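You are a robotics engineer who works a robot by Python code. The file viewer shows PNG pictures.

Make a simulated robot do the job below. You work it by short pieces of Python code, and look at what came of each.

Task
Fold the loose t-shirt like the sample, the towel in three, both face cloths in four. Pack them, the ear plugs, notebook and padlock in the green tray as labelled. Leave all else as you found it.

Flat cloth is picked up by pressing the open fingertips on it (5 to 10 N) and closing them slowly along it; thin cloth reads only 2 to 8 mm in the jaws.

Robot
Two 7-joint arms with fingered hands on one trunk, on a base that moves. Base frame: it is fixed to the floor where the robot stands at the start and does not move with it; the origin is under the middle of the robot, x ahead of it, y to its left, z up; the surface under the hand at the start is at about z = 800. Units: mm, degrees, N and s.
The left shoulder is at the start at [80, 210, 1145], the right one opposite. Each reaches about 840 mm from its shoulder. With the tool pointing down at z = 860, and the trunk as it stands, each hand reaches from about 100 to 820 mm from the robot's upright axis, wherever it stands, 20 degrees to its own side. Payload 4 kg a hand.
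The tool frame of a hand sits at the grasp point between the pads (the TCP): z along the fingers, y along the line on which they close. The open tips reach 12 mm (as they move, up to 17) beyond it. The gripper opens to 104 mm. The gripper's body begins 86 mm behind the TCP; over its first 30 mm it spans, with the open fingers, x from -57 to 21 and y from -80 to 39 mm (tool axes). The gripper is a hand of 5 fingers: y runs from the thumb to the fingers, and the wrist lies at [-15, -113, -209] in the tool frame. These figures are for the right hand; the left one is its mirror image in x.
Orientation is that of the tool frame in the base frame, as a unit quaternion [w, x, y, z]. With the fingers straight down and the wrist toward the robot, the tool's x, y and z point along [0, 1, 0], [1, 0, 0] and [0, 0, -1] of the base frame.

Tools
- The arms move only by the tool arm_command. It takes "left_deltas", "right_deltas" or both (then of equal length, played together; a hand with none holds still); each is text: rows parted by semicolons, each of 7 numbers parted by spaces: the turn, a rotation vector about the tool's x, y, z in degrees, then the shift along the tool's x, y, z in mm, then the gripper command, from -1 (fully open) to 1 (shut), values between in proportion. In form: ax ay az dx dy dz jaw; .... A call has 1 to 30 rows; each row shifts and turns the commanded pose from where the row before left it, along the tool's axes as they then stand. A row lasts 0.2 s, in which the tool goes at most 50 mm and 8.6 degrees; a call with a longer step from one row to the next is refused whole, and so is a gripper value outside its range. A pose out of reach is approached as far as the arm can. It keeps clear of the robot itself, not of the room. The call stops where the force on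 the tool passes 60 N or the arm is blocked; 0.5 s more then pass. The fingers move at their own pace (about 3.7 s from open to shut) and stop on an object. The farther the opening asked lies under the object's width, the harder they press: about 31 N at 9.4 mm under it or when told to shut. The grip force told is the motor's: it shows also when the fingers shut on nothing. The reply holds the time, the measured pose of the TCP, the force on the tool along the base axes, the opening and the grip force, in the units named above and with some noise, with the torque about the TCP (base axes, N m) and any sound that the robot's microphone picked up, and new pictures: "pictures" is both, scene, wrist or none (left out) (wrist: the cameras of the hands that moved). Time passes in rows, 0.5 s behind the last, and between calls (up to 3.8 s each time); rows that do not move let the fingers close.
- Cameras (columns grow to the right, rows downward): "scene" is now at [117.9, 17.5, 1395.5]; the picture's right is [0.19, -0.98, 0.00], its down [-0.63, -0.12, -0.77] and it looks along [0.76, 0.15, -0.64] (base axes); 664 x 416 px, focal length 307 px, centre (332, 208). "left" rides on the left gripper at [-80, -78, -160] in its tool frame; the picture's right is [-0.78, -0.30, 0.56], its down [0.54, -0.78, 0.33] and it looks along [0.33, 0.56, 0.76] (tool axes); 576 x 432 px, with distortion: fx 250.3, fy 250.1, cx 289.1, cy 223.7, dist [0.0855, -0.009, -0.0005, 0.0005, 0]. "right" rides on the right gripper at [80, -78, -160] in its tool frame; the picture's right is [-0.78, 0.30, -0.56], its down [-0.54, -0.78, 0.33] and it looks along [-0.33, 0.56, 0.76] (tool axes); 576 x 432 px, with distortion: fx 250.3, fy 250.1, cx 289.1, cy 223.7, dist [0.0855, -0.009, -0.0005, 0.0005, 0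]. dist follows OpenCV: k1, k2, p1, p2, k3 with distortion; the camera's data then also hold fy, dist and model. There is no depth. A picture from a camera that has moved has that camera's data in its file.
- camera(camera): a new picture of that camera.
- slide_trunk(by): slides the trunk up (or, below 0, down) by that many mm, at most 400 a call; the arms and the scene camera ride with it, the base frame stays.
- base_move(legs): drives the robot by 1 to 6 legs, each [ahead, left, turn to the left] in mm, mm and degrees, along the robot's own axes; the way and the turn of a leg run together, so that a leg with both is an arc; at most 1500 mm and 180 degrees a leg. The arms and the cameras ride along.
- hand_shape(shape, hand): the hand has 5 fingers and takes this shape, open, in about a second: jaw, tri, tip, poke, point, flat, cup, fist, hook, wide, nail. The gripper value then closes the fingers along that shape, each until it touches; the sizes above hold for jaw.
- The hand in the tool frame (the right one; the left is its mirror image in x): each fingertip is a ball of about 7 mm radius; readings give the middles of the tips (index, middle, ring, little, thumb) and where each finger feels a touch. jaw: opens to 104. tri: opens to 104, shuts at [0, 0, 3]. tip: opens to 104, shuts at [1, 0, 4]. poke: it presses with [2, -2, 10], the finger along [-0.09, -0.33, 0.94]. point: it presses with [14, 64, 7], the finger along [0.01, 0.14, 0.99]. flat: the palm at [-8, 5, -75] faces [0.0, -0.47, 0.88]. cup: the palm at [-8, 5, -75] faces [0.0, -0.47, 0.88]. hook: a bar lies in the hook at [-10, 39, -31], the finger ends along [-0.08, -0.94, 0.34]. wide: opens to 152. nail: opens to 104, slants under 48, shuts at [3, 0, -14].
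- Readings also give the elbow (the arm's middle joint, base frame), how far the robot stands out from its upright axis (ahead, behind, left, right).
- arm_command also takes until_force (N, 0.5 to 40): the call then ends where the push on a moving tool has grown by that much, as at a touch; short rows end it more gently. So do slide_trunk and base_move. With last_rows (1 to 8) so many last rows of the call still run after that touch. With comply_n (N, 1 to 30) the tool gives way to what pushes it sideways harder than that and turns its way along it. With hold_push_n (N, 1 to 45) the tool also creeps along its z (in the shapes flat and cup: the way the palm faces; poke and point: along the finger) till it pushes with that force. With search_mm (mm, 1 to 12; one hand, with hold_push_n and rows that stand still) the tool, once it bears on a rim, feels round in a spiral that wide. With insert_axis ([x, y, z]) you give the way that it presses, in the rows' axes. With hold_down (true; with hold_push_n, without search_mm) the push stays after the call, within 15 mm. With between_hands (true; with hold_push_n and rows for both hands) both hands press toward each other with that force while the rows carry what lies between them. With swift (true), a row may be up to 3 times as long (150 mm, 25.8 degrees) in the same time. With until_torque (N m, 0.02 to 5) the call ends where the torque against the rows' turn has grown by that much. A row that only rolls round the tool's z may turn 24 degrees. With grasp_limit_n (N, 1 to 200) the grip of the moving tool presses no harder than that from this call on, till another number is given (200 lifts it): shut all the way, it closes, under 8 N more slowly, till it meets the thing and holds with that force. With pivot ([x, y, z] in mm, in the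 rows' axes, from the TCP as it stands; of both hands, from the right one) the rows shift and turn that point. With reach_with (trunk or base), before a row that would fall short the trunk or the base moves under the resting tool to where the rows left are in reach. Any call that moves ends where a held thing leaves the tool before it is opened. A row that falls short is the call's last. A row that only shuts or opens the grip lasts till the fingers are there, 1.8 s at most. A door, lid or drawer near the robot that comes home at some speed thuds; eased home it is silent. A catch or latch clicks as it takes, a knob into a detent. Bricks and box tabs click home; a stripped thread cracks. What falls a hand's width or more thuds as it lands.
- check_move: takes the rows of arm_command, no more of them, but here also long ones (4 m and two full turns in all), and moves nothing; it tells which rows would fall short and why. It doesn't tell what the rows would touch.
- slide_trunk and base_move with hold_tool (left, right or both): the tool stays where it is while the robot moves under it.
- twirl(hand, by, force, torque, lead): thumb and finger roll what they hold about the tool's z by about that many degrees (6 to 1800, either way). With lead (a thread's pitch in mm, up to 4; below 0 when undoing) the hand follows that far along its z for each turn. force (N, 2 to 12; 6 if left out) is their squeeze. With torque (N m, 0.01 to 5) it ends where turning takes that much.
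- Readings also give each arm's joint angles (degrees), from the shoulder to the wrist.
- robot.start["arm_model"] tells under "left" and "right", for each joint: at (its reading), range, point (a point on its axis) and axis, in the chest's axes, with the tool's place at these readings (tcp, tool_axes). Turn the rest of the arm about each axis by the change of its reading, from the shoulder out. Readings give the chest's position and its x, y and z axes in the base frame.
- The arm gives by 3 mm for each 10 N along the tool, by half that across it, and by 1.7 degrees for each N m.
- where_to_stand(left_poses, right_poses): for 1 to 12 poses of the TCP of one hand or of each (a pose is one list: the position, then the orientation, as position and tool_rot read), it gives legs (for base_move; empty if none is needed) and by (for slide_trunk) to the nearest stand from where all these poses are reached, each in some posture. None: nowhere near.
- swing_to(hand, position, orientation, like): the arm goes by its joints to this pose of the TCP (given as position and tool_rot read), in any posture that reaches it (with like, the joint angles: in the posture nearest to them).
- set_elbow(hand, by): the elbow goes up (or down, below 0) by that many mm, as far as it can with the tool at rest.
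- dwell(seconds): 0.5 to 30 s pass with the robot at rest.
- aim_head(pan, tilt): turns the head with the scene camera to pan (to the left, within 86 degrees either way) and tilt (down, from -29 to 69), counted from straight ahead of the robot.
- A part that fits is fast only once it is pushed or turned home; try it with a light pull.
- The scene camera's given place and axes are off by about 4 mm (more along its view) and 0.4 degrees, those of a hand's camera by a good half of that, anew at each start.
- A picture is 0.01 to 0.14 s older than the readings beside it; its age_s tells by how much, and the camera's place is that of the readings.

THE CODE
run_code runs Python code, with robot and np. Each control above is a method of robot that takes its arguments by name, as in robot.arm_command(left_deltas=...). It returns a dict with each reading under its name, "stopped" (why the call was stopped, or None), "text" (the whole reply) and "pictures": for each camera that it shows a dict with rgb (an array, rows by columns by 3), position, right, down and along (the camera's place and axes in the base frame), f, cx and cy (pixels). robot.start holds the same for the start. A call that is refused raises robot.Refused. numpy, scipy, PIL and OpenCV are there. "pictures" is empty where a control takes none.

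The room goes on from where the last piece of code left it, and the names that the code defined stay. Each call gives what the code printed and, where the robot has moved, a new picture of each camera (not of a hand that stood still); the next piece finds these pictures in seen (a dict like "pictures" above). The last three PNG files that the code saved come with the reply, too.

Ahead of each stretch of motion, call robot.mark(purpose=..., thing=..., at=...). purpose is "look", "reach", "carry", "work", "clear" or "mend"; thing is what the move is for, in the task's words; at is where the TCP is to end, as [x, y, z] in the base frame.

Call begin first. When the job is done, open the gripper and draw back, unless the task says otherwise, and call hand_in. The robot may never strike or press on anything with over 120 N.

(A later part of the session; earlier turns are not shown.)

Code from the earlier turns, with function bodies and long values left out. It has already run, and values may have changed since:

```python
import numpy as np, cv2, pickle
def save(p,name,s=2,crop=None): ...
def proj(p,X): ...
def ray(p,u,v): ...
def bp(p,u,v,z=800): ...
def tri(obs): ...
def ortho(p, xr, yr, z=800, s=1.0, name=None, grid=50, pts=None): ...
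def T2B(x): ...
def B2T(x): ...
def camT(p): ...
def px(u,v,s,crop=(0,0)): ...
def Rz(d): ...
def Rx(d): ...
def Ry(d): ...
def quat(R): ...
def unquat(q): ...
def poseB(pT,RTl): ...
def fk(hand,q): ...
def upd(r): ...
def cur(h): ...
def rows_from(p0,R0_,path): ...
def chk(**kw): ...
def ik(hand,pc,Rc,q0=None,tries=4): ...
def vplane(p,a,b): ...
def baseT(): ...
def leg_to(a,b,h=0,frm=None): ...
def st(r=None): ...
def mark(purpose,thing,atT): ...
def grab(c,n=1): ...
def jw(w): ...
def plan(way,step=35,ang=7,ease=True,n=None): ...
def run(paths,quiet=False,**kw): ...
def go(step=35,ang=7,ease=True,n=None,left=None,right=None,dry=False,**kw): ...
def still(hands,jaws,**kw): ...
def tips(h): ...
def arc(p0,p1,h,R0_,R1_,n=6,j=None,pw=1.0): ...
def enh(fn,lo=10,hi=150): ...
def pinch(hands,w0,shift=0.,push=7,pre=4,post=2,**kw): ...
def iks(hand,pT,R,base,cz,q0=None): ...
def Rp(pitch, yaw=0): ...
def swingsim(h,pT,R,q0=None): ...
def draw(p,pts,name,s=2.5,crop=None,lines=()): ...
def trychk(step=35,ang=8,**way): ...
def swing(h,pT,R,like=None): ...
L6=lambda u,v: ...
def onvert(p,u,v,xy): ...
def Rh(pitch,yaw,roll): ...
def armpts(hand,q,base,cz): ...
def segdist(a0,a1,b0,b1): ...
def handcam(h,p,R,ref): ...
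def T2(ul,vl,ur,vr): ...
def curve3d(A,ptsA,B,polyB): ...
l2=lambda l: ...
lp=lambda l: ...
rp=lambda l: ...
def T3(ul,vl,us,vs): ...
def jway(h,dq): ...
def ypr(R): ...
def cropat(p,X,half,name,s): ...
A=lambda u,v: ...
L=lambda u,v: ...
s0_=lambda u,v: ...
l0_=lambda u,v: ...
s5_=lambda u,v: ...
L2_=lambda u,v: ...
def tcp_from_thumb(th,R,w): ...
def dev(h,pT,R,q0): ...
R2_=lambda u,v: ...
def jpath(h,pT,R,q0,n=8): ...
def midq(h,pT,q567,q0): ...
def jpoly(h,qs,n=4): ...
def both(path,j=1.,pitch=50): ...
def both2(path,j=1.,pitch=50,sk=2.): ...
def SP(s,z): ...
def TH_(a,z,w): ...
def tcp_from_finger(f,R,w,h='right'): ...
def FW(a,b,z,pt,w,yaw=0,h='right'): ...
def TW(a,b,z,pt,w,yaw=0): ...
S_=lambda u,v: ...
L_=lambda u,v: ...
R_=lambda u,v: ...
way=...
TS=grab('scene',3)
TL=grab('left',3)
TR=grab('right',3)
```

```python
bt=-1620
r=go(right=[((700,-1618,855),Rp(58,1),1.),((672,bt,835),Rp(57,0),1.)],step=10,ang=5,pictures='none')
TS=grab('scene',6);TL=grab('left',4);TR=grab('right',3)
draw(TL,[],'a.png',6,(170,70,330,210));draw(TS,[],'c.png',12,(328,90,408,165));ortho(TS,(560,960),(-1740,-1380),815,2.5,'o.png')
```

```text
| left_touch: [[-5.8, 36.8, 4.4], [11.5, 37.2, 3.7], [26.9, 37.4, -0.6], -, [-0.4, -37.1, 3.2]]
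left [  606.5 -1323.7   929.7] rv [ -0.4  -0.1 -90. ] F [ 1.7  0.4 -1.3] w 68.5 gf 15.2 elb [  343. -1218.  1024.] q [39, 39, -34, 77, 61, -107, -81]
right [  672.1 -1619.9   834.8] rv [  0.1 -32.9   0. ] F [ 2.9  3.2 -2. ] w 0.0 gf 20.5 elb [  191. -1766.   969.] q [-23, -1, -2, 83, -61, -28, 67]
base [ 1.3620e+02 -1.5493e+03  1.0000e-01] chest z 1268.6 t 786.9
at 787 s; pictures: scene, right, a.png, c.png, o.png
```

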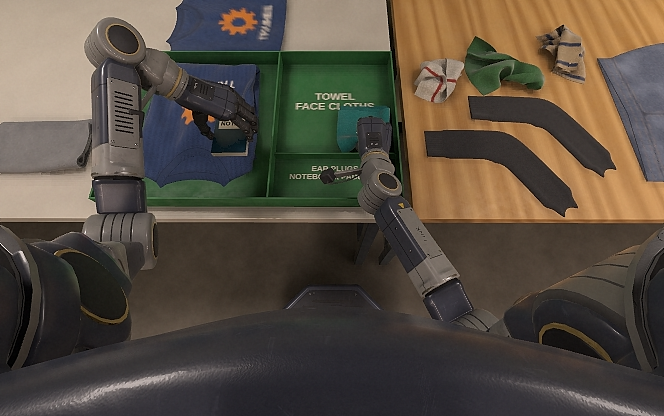

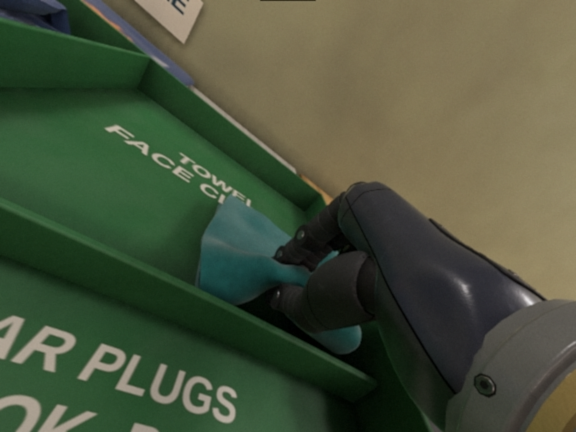

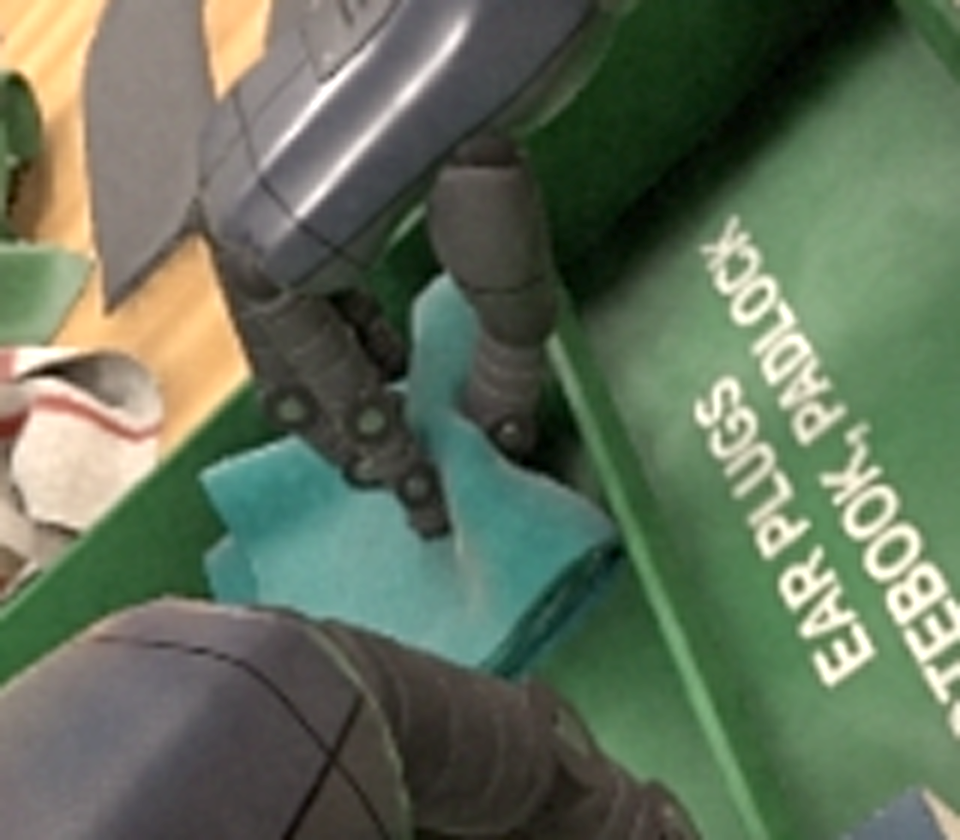

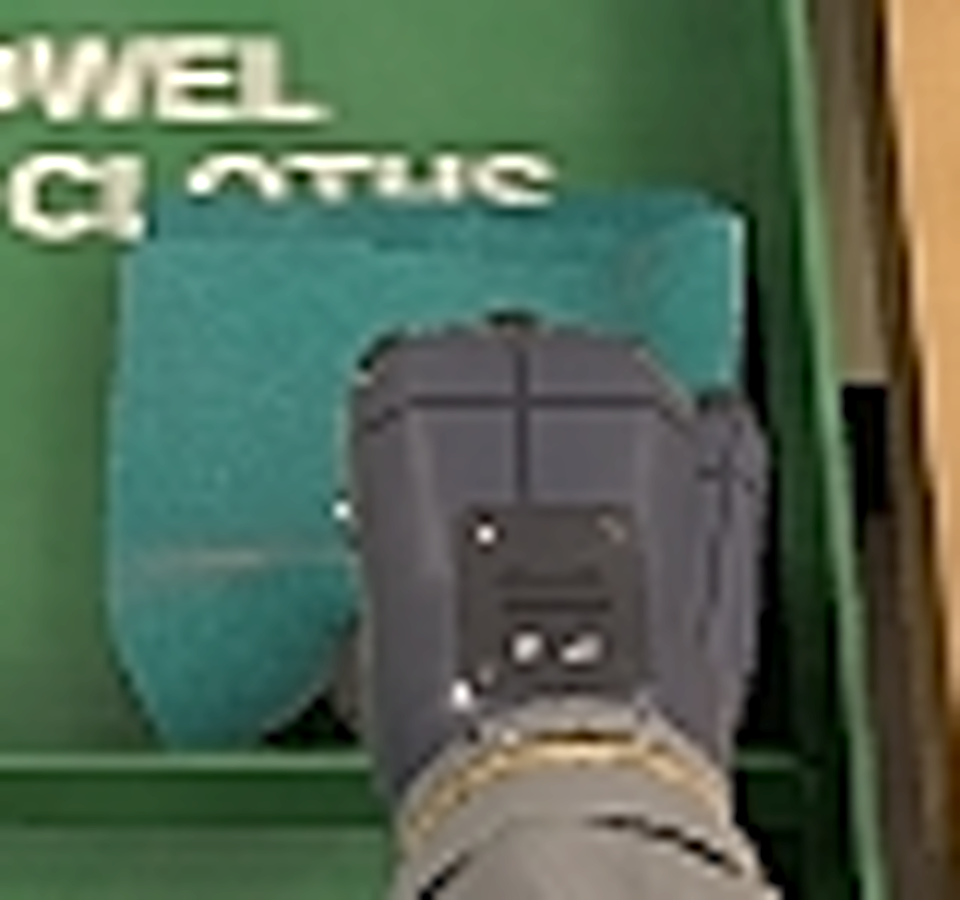

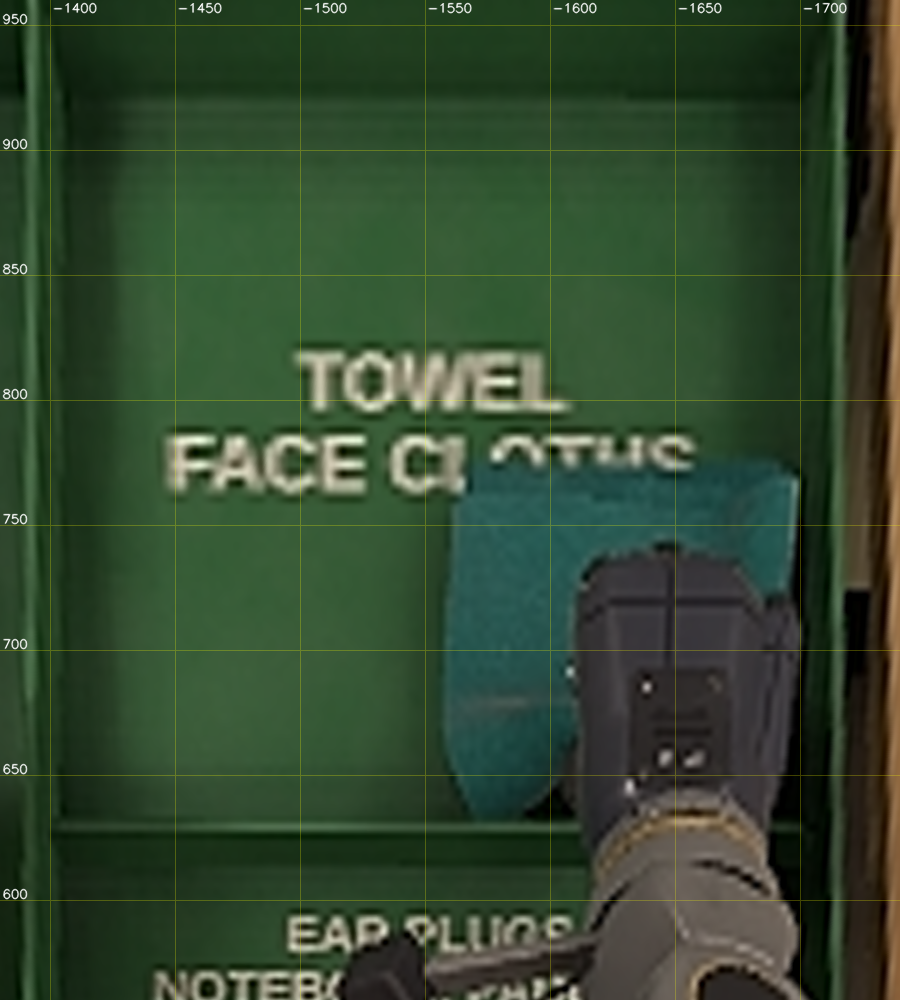

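```python
mark('clear','teal face cloth',(615,bt,915))
r=go(right=[TW(661,bt,823,58,40)],n=7,ease=False,pictures='none',quiet=True)
r=go(right=[TW(646,bt,831,58,44),TW(631,bt,842,58,44),TW(610,bt,860,59,44),TW(595,bt,900,66,44)],step=9,ang=5,pictures='none')
TS=grab('scene',4);TL=grab('left',4);TR=grab('right',3)
draw(TL,[],'a.png',6,(170,70,330,210));draw(TR,[],'b.png',4,(130,130,420,400));ortho(TS,(560,960),(-1740,-1380),815,2.5,'o.png')
```

```text
| left_touch: [[-5.7, 37.1, 4.1], [11.5, 37.0, 4.2], [27.4, 37.5, 0.3], -, [-0.1, -37.4, 3.0]]
left [  606.5 -1323.6   929.7] rv [ -0.4  -0.1 -90. ] F [ 1.9  0.6 -1.4] w 68.5 gf 15.1 elb [  343. -1218.  1024.] q [39, 39, -34, 77, 61, -107, -81]
right [  620.9 -1620.1   914.6] rv [ -0.1 -23.9  -0. ] F [ 0.1  0.9 -1.5] w 42.3 gf 0.0 elb [  178. -1774.   970.] q [-25, -4, -4, 107, -33, -51, 37]
base [ 1.3620e+02 -1.5493e+03  1.0000e-01] chest z 1268.5 t 791.7
at 792 s; pictures: scene, right, a.png, b.png, o.png
```

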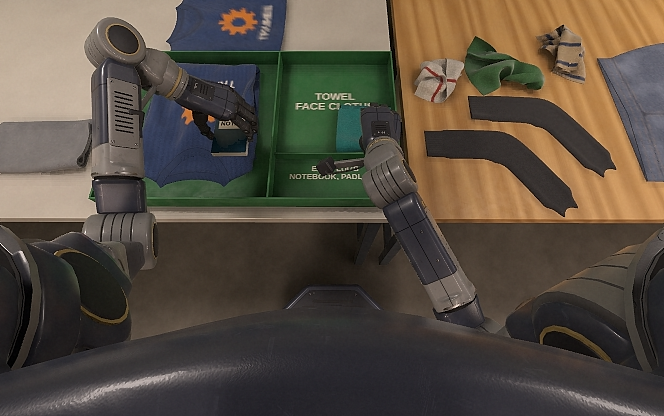

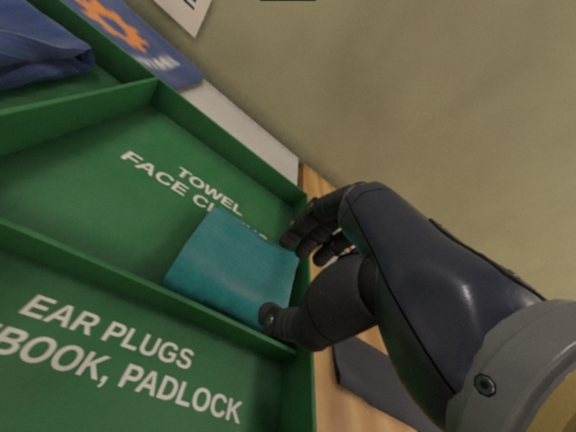

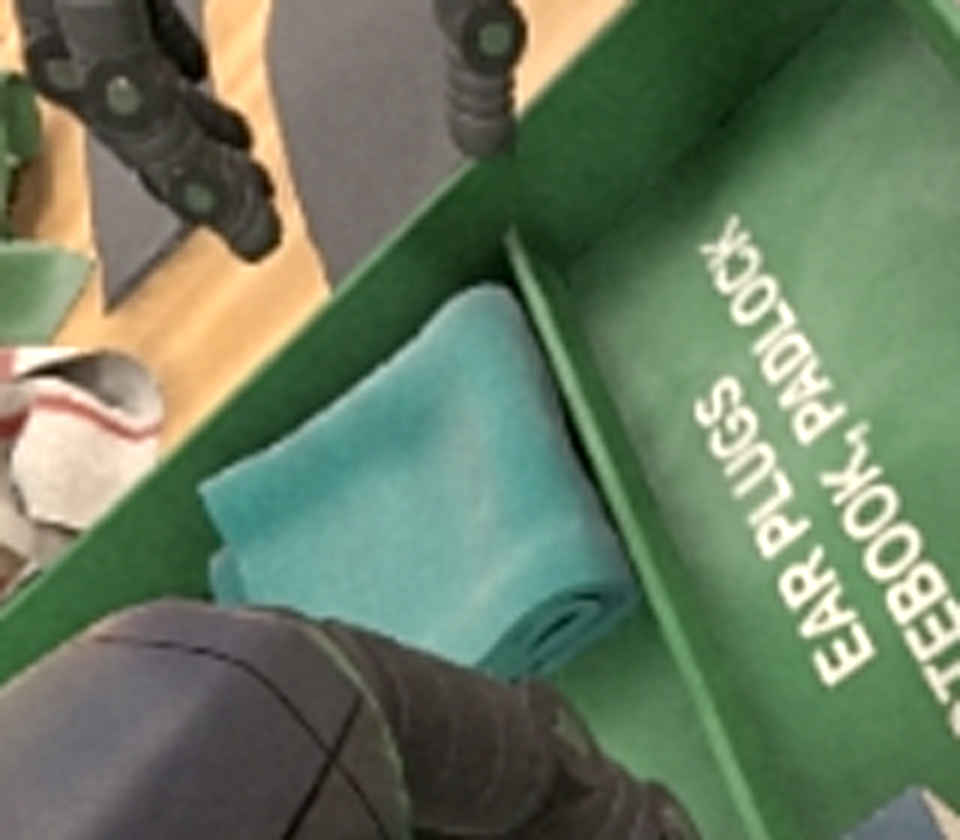

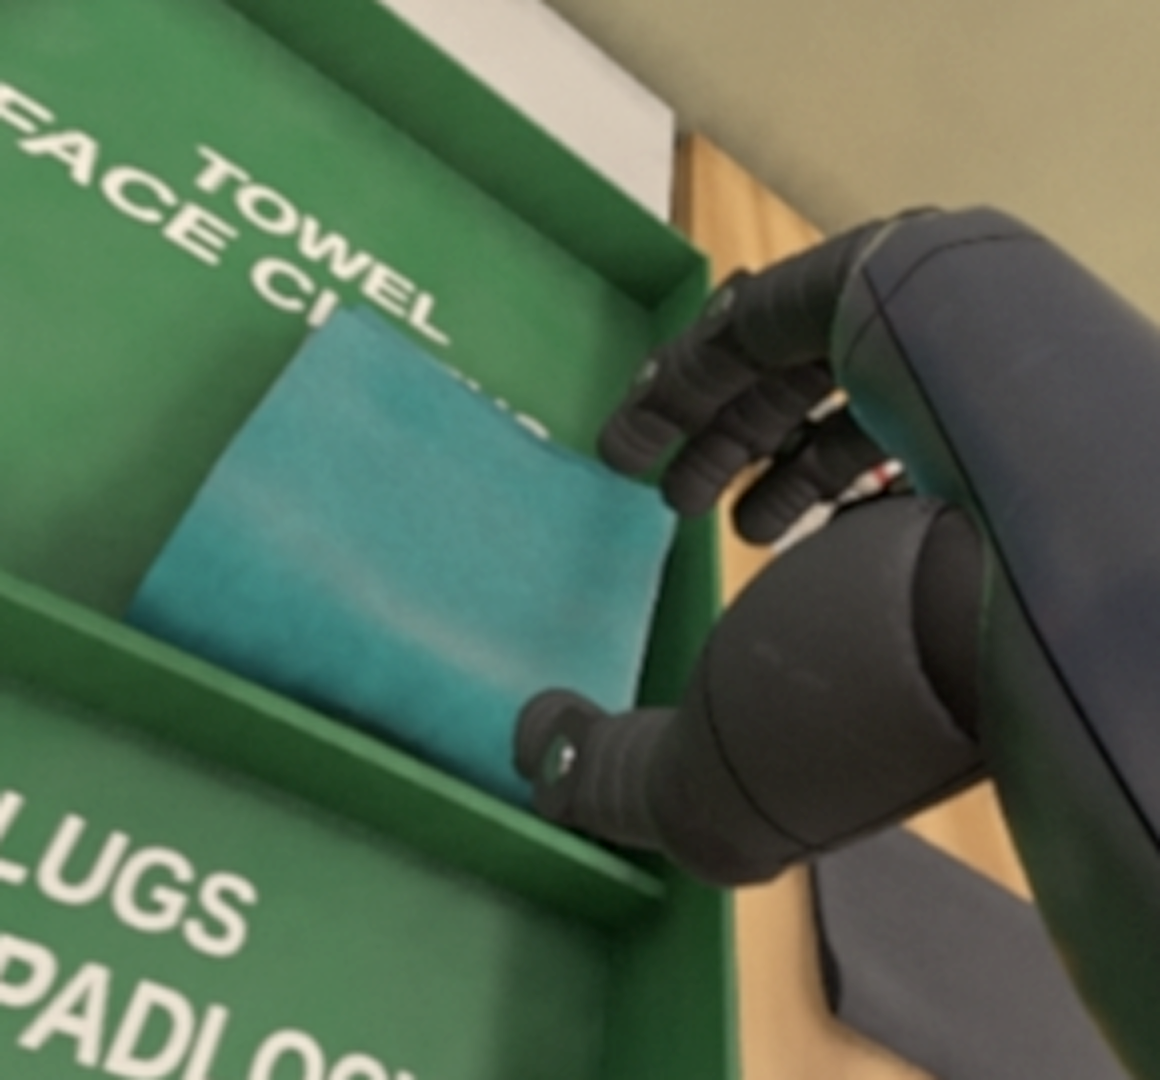

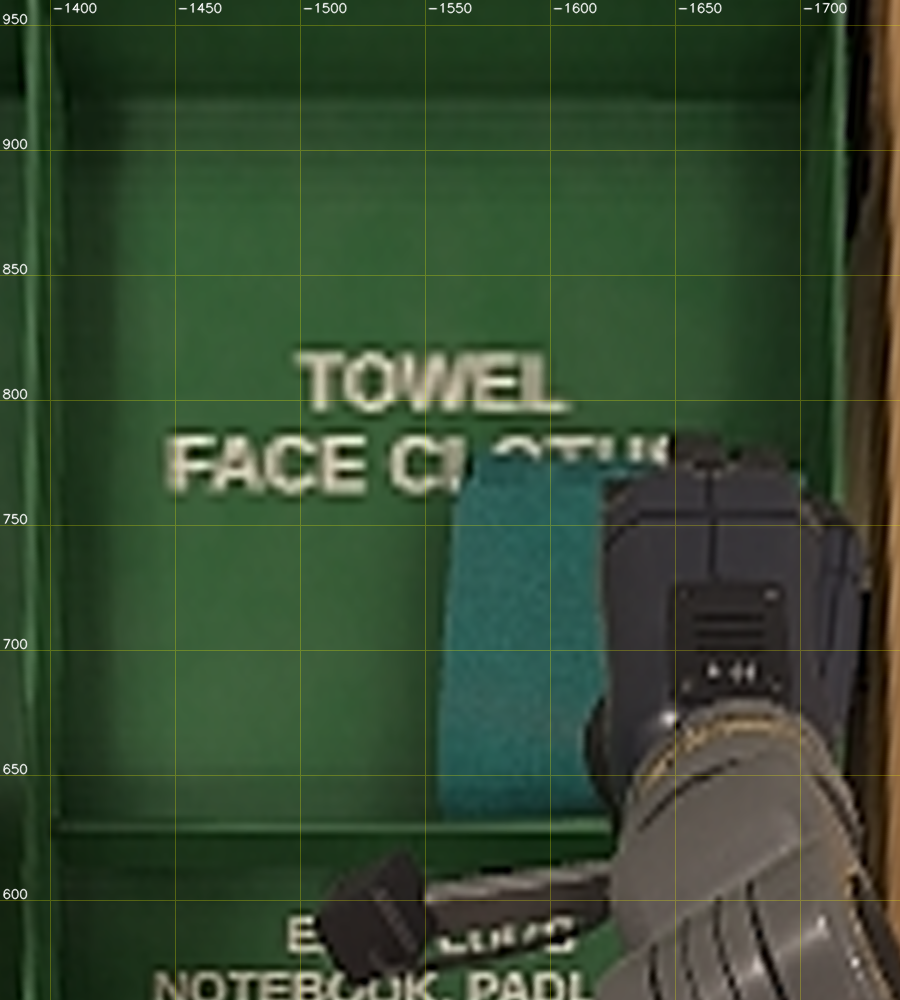

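```python
Rn=Rp(90,-90);Pn=np.array([548.5,-1476,0])
mark('carry','notebook',Pn+[0,0,818])
r=go(left=[((575,-1400,925),Rn,None),(Pn+[0,0,900],Rn,None),(Pn+[0,0,875],Rn,None)],right=[((625,-1680,965),Rp(75,0),jw(60)),((630,-1715,985),Rp(82,0),jw(70)),((630,-1720,990),Rp(85,0),jw(75))],step=22,ang=5,pictures='none')
TL=grab('left',3)
p,Rc=cur('left')
nb=[p+Rc@[x,y,13.7-zz] for x in(-44.5,60.5) for y in(-37,37) for zz in (15,)]
fl=[np.r_[q[:2],804] for q in nb]
draw(TL,nb+fl,'a.png',3,(180,100,520,420),lines=[((491.7,-1400,804),(491.7,-1600,804),(255,255,0)),((621.2,-1400,804),(621.2,-1600,804),(255,255,0)),((491.7,-1400,804),(621.2,-1400,804),(255,255,0))])
```

```text
| left_touch: [[-6.8, 36.8, 3.7], [10.6, 36.4, 4.1], [27.5, 36.8, 0.6], -, [-0.2, -37.3, 2.9]]
left [  549.1 -1475.3   874.6] rv [ -0.   -0.2 -90.1] F [ 0.8 -1.  -0.8] w 68.3 gf 15.3 elb [  290. -1281.   983.] q [28, 21, -41, 90, 50, -94, -68]
right [  629.9 -1720.9   989.1] rv [ 0.3 -5.  -0.1] F [ 1.1  1.9 -1.1] w 77.6 gf 0.0 elb [  282. -1739.   976.] q [-11, 17, 8, 114, -4, -89, 1]
base [ 1.3620e+02 -1.5493e+03  1.0000e-01] chest z 1268.5 t 794.8
at 795 s; pictures: scene, right, left, a.png
```

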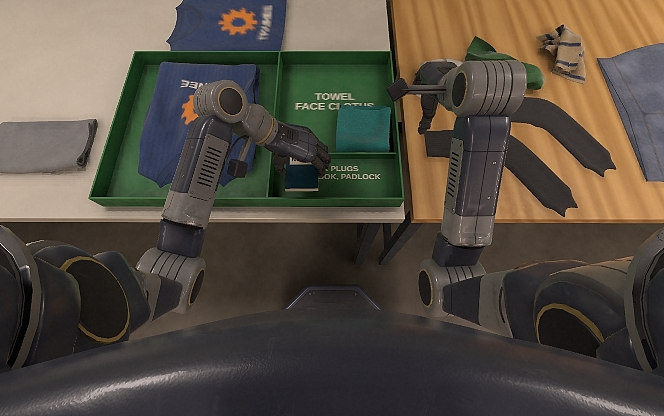

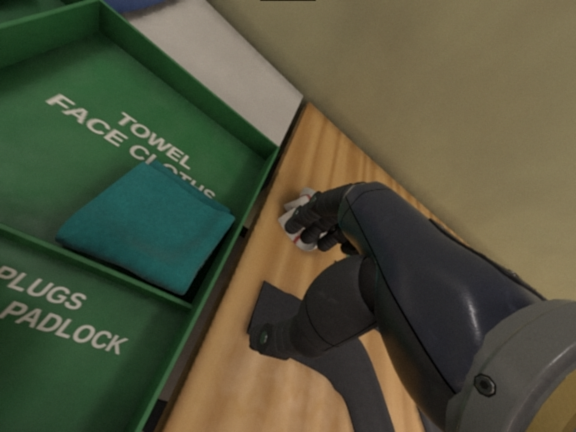

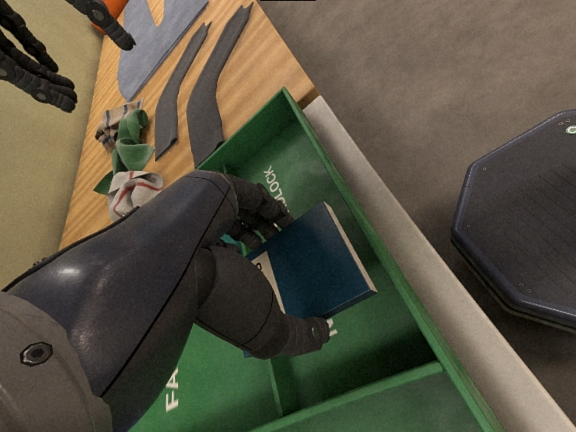

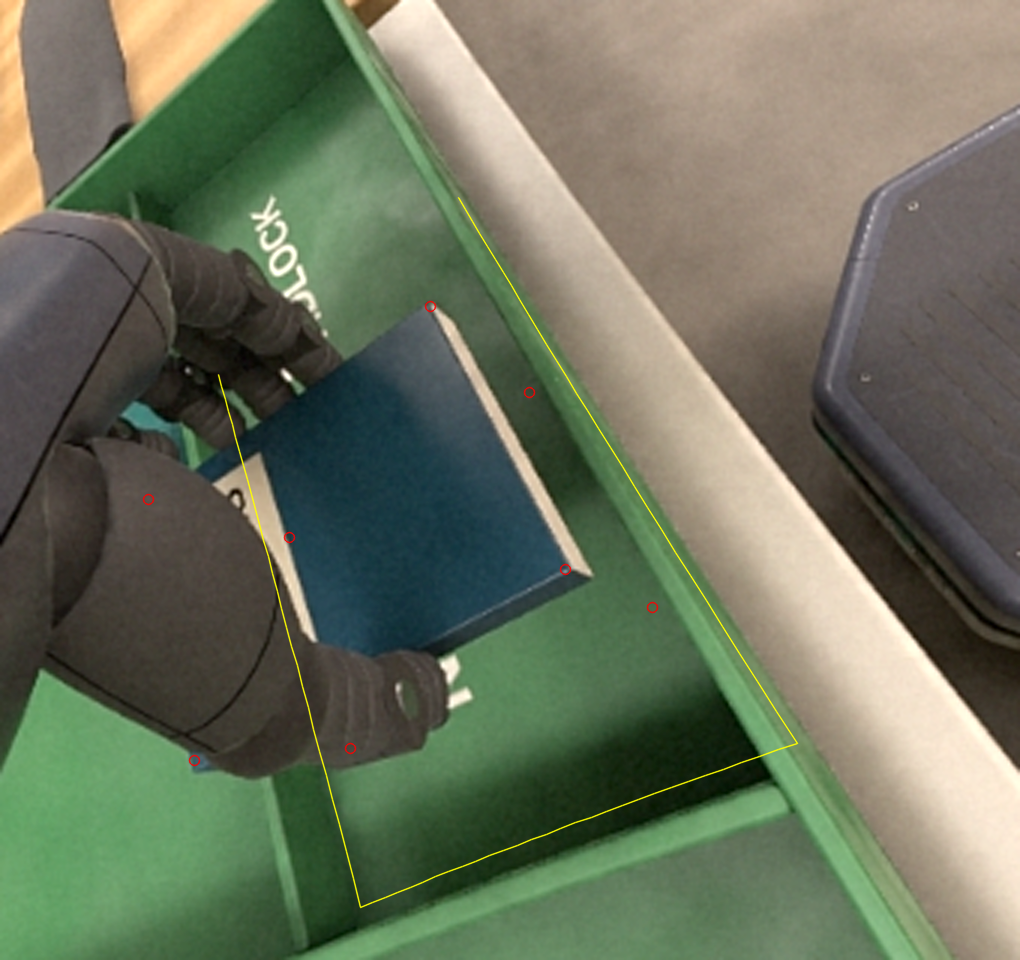

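```python
r=go(left=[(Pn+[0,0,835],Rn,None)],step=14,ease=False,pictures='none',quiet=True)
r=go(left=[(Pn+[0,0,813],Rn,None)],step=3,ease=False,until_force=5,pictures='left' and 'none')
print(tips('left'))
```

```text
STOPPED stopped in row 8 (left hand): the force on the tool changed by as much as was asked; the commanded pose now lies on the row's line, as far along as the tool got
  | left_touch: [[-6.2, 37.2, 4.4], [10.3, 37.5, 4.7], [26.5, 37.3, 0.1], -, [-0.2, -37.5, 3.5]]
left [  548.1 -1475.8   818.3] rv [  0.1   0.1 -90.1] F [ 1.3 -0.5  1. ] w 68.0 gf 15.4 elb [  274. -1288.   978.] q [28, 18, -42, 83, 47, -87, -76]
right [  630.  -1720.9   989.2] rv [ 0.3 -5.  -0.1] F [ 1.7  3.  -2.3] w 77.6 gf 0.0 elb [  283. -1740.   976.] q [-11, 17, 8, 114, -4, -89, 1]
base [ 1.3620e+02 -1.5493e+03  1.0000e-01] chest z 1268.5 t 798.2
[[  542.4 -1518.2   814. ]
 [  558.9 -1517.3   814. ]
 [  575.4 -1517.9   818.3]
 [  591.4 -1513.8   830.3]
 [  548.5 -1434.    815.1]]
at 798 s; pictures: scene, left
```

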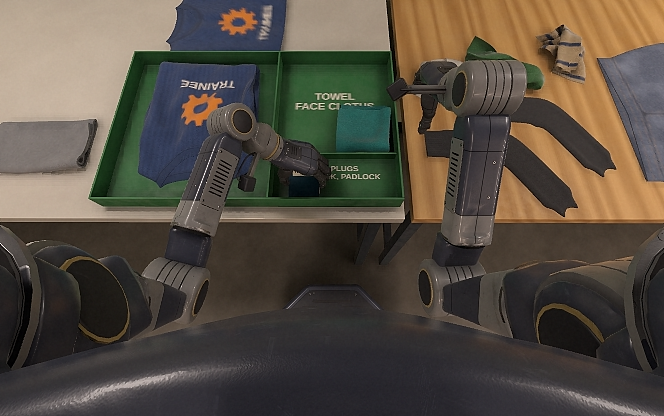

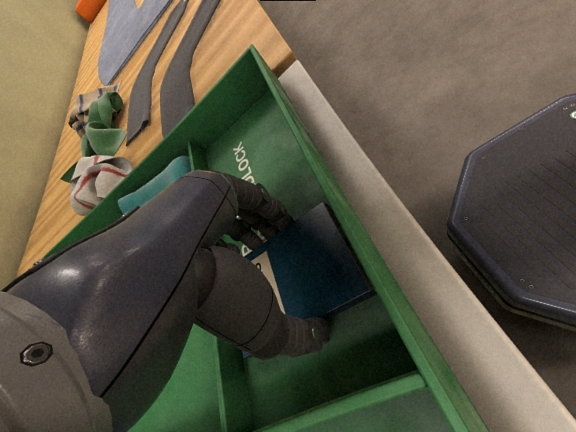

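```python
mark('clear','notebook',(580,-1340,960))
r=go(left=[(Pn+[0,0,818.5],Rn,jw(86))],n=4,ease=False,pictures='none',quiet=True)
r=go(left=[(Pn+[0,0,850],Rn,jw(86)),(Pn+[0,5,890],Rn,jw(80)),((570,-1390,945),Rp(85,-45),jw(70)),((590,-1335,960),Rp(80,-5),jw(60))],
     right=[((630,-1720,990),Rp(85,0),jw(78)),((632,-1715,988),Rp(86,0),jw(80)),((645,-1650,965),Rp(90,0),jw(86)),((658,-1575,930),Rp(94,0),jw(92))],step=30,ang=8,pictures='none')
TS=grab('scene',4);TL=grab('left',3);TR=grab('right',3)
```

```text
left [  589.9 -1333.6   959. ] rv [ -0.8 -10.3  -4.8] F [ 1.5 -1.3 -1.1] w 62.2 gf 0.2 elb [  200. -1335.   968.] q [35, 1, -28, 121, 10, -76, -10]
right [  658.2 -1574.4   929.9] rv [ 0.   3.6 -0.1] F [ 1.1 -0.8 -1.1] w 93.0 gf 0.0 elb [  323. -1703.   994.] q [-26, 28, 0, 89, -14, -86, 23]
base [ 1.3620e+02 -1.5493e+03  1.0000e-01] chest z 1268.5 t 803.8
at 804 s; pictures: scene, right, left
```

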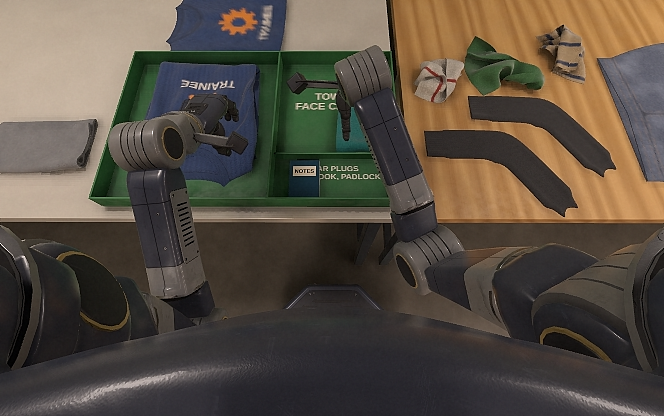

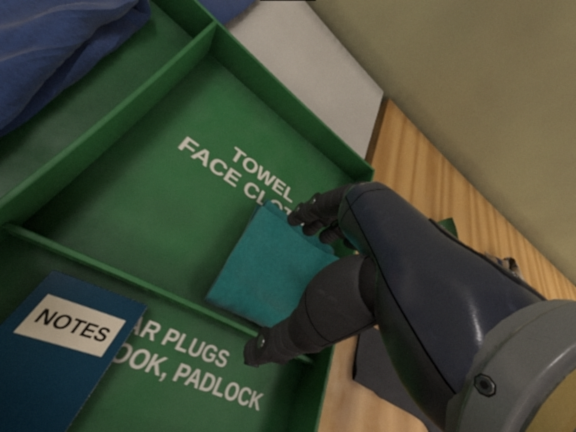

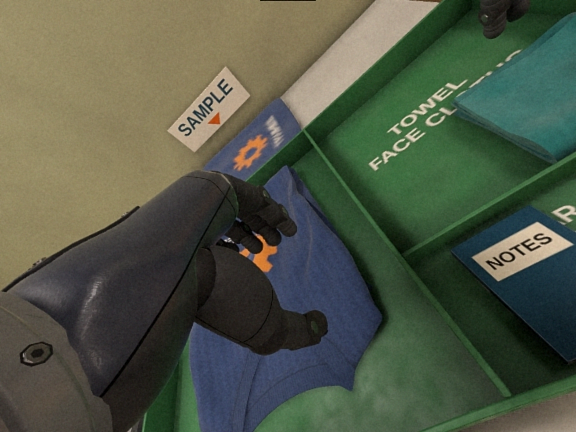

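```python
mark('reach','orange face cloth',(554,-485,930))
r=robot.base_move(legs=[leg_to(32,-462,0)]);upd(r);st(r)
TS=grab('scene',4);TL=grab('left',3);TR=grab('right',3)
ortho(TR,(520,760),(-600,-360),820,3.5,'o.png');ortho(TL,(520,760),(-600,-360),820,3.5,'o1.png')
```

```text
left [ 481.7 -239.7  958.6] rv [ -0.8 -10.3  -4.5] F [ 1.9  0.5 -1.2] w 62.2 gf 0.1 elb [  90. -242.  968.] q [35, 1, -28, 121, 10, -76, -10]
right [ 551.7 -479.7  929.6] rv [-0.   3.7  0.1] F [ 0.2  1.1 -1.7] w 93.0 gf 0.0 elb [ 217. -609.  994.] q [-26, 28, 0, 89, -14, -86, 23]
base [ 2.640e+01 -4.565e+02  2.000e-01] chest z 1268.5 t 809.8
at 810 s; pictures: scene, right, left, o.png, o1.png
```

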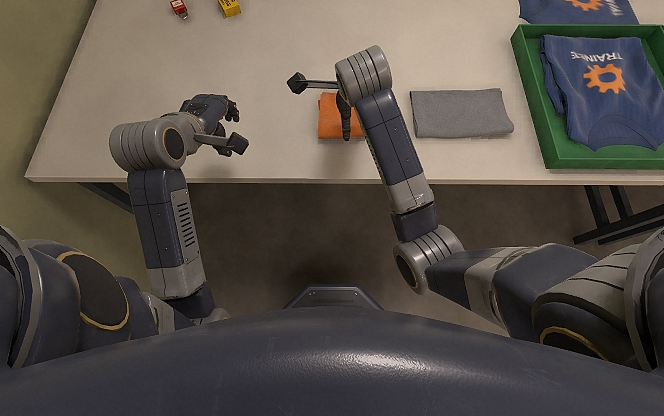

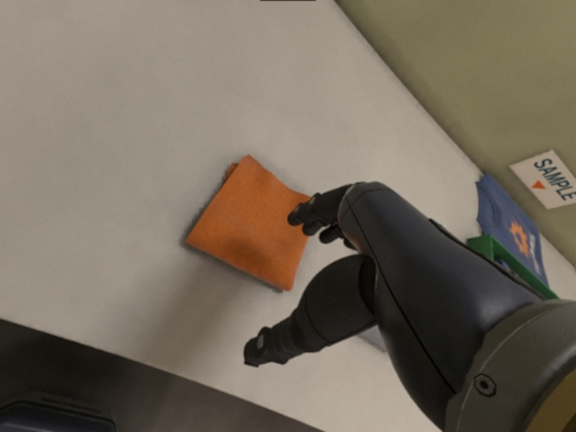

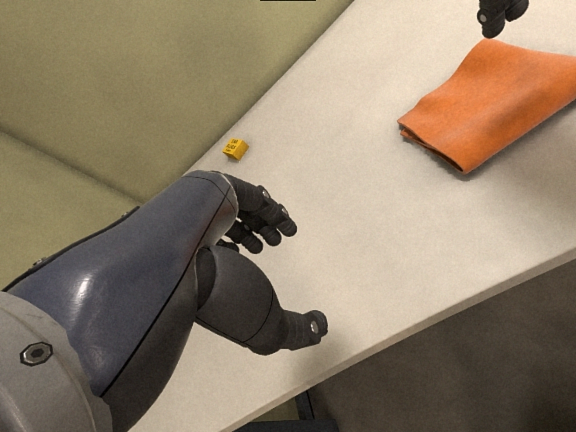

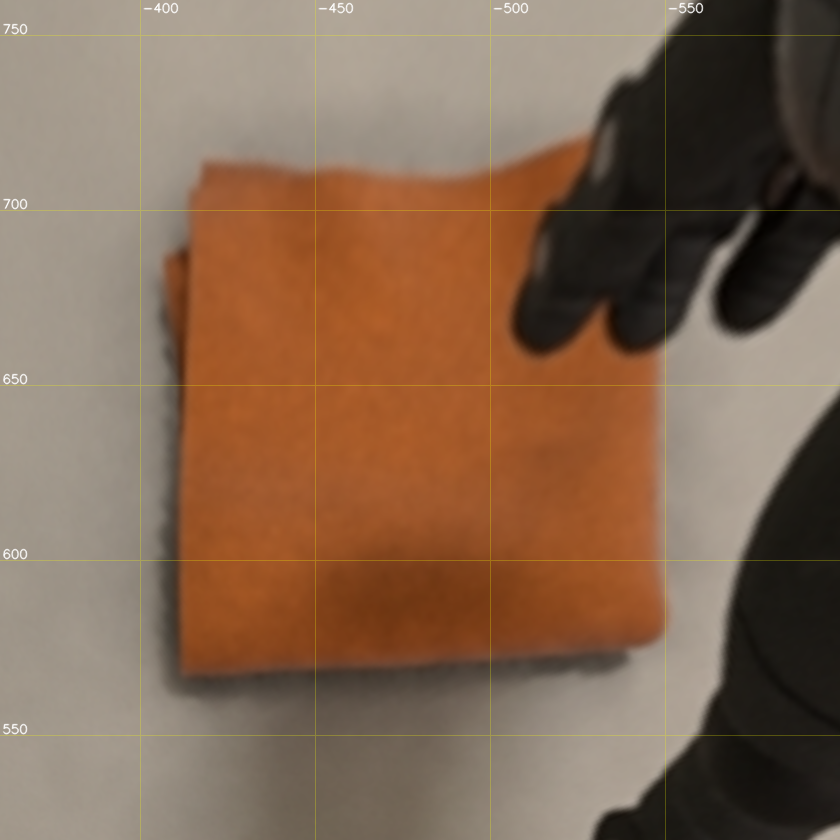

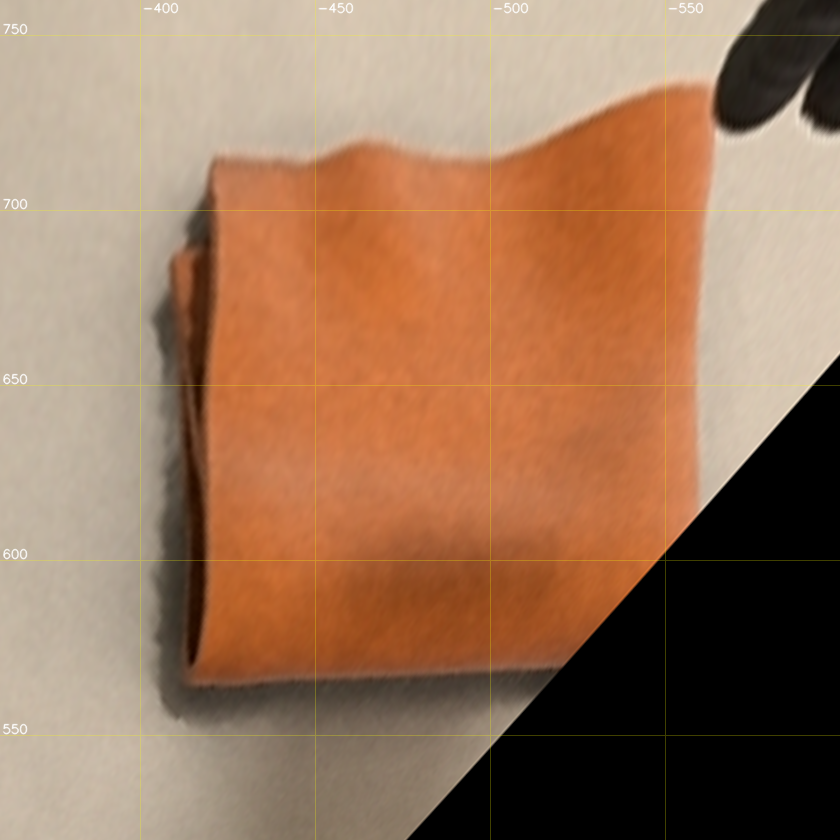

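```python
R=Rp(96,1.5);W=92;bb=-480
f0=np.array([608,bb-1,0.])
mark('reach','orange face cloth',tcp_from_finger(f0+[0,0,822],R,W))
r=go(right=[(tcp_from_finger(f0+[0,0,842],R,W),R,jw(W))],step=22,ang=5,pictures='none',quiet=True)
r=go(right=[(tcp_from_finger(f0+[0,0,812],R,W),R,jw(W))],step=3,ease=False,until_force=5,pictures='none')
fz=tips('right')[:2,2].mean();print(fz)
R2=Rp(95,0);pe=tcp_from_finger((466,bb-1,fz),R2,W)
mark('work','orange face cloth',pe)
r=go(right=[(pe,R2,None)],step=11,ang=4,hold_push_n=4,pictures='none')
print(tips('right'))
TS=grab('scene',3);TR=grab('right',3)
ortho(TR,(400,640),(-600,-360),815,3.5,'o.png')
```

```text
STOPPED stopped in row 11 (right hand): the force on the tool changed by as much as was asked; the commanded pose now lies on the row's line, as far along as the tool got
left [ 481.6 -238.8  958.5] rv [ -0.8 -10.3  -4.5] F [ 1.9 -0.5 -1. ] w 62.2 gf 0.2 elb [  90. -241.  968.] q [35, 1, -28, 121, 10, -76, -10]
right [ 555.2 -480.   829.6] rv [0.1 5.6 1.7] F [-0.9  2.6  0.6] w 91.8 gf 0.1 elb [ 195. -622.  984.] q [-24, 22, 0, 76, -12, -70, 24]
base [ 2.640e+01 -4.565e+02  2.000e-01] chest z 1268.5 t 813.9
820.3
left [ 481.4 -239.   958.6] rv [ -0.8 -10.3  -4.5] F [ 2.2 -0.6 -1.1] w 62.2 gf 0.0 elb [  90. -241.  968.] q [35, 1, -28, 121, 10, -76, -10]
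right [ 413.7 -477.8  828.8] rv [-0.1  4.8 -0.4] F [-0.7  1.7  0. ] w 92.5 gf 0.0 elb [  92. -675.  969.] q [-33, 0, -6, 101, -21, -76, 40]
base [ 2.640e+01 -4.565e+02  2.000e-01] chest z 1268.6 t 817.0
[[ 465.8 -473.   820.4]
 [ 466.1 -489.4  820.1]
 [ 467.1 -506.   824.2]
 [ 466.6 -520.8  840.2]
 [ 359.8 -477.3  829.9]]
at 817 s; pictures: scene, right, o.png
```

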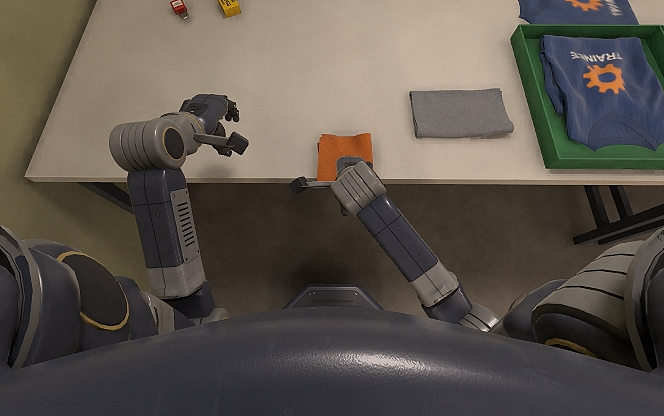

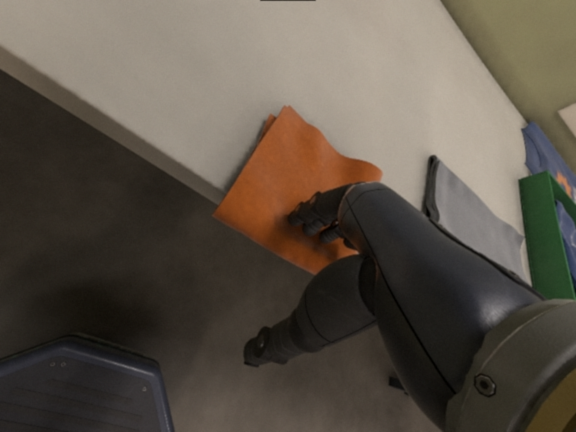

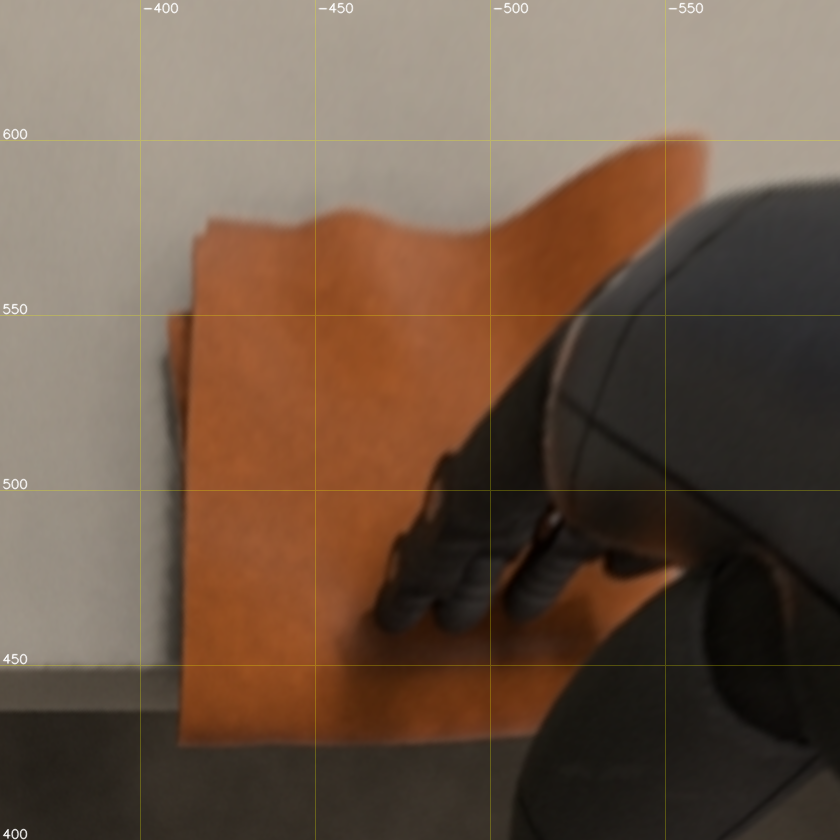

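```python
bb=-479
way=[FW(459,bb-1,820,94,92),FW(462,bb-2,834,72,86),FW(474,bb-2,838,46,72),TW(443,bb,768,33,64),TW(448,bb,788,32,60),TW(449,bb,800,32,55),TW(450,bb,811,32,50)]
mark('reach','orange face cloth',way[-1][0])
r=go(right=way,step=12,ang=6,pictures='none')
TR0=grab('right',2);draw(TR0,[],'b.png',4,(160,170,380,370))
pc,R,_=TW(450,bb,812,32,7)
r=go(right=[(pc,R,1.)],n=10,ease=False,pictures='none',quiet=True)
r=still(['right'],[1,1,1],pictures='none')
TS=grab('scene',3);TR=grab('right',3);draw(TR,[],'a.png',4,(160,170,380,370));ortho(TS,(380,700),(-640,-320),815,3,'o.png')
```

```text
left [ 481.6 -238.9  958.5] rv [ -0.8 -10.3  -4.5] F [ 2.1 -0.6 -1.1] w 62.2 gf 0.0 elb [  91. -241.  968.] q [35, 1, -28, 121, 10, -76, -10]
right [ 464.4 -479.7  837.8] rv [  0.3 -57.3   0. ] F [ 1.4  2.3 -3.5] w 49.6 gf 0.0 elb [  58. -713.  977.] q [-43, -10, -8, 72, -116, -60, 126]
base [ 2.640e+01 -4.565e+02  2.000e-01] chest z 1268.5 t 820.6
left [ 481.6 -238.9  958.5] rv [ -0.8 -10.3  -4.5] F [ 2.1 -0.5 -1.2] w 62.2 gf 0.0 elb [  91. -241.  968.] q [35, 1, -28, 121, 10, -76, -10]
right [ 454.4 -478.   823.5] rv [ -0.2 -58.1  -0.1] F [ 0.7  2.9 -3.1] w 9.2 gf 20.0 elb [  62. -711.  976.] q [-44, -9, -10, 68, -116, -64, 128]
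base [ 2.640e+01 -4.565e+02  2.000e-01] chest z 1268.6 t 823.8
at 824 s; pictures: scene, right, b.png, a.png, o.png
```

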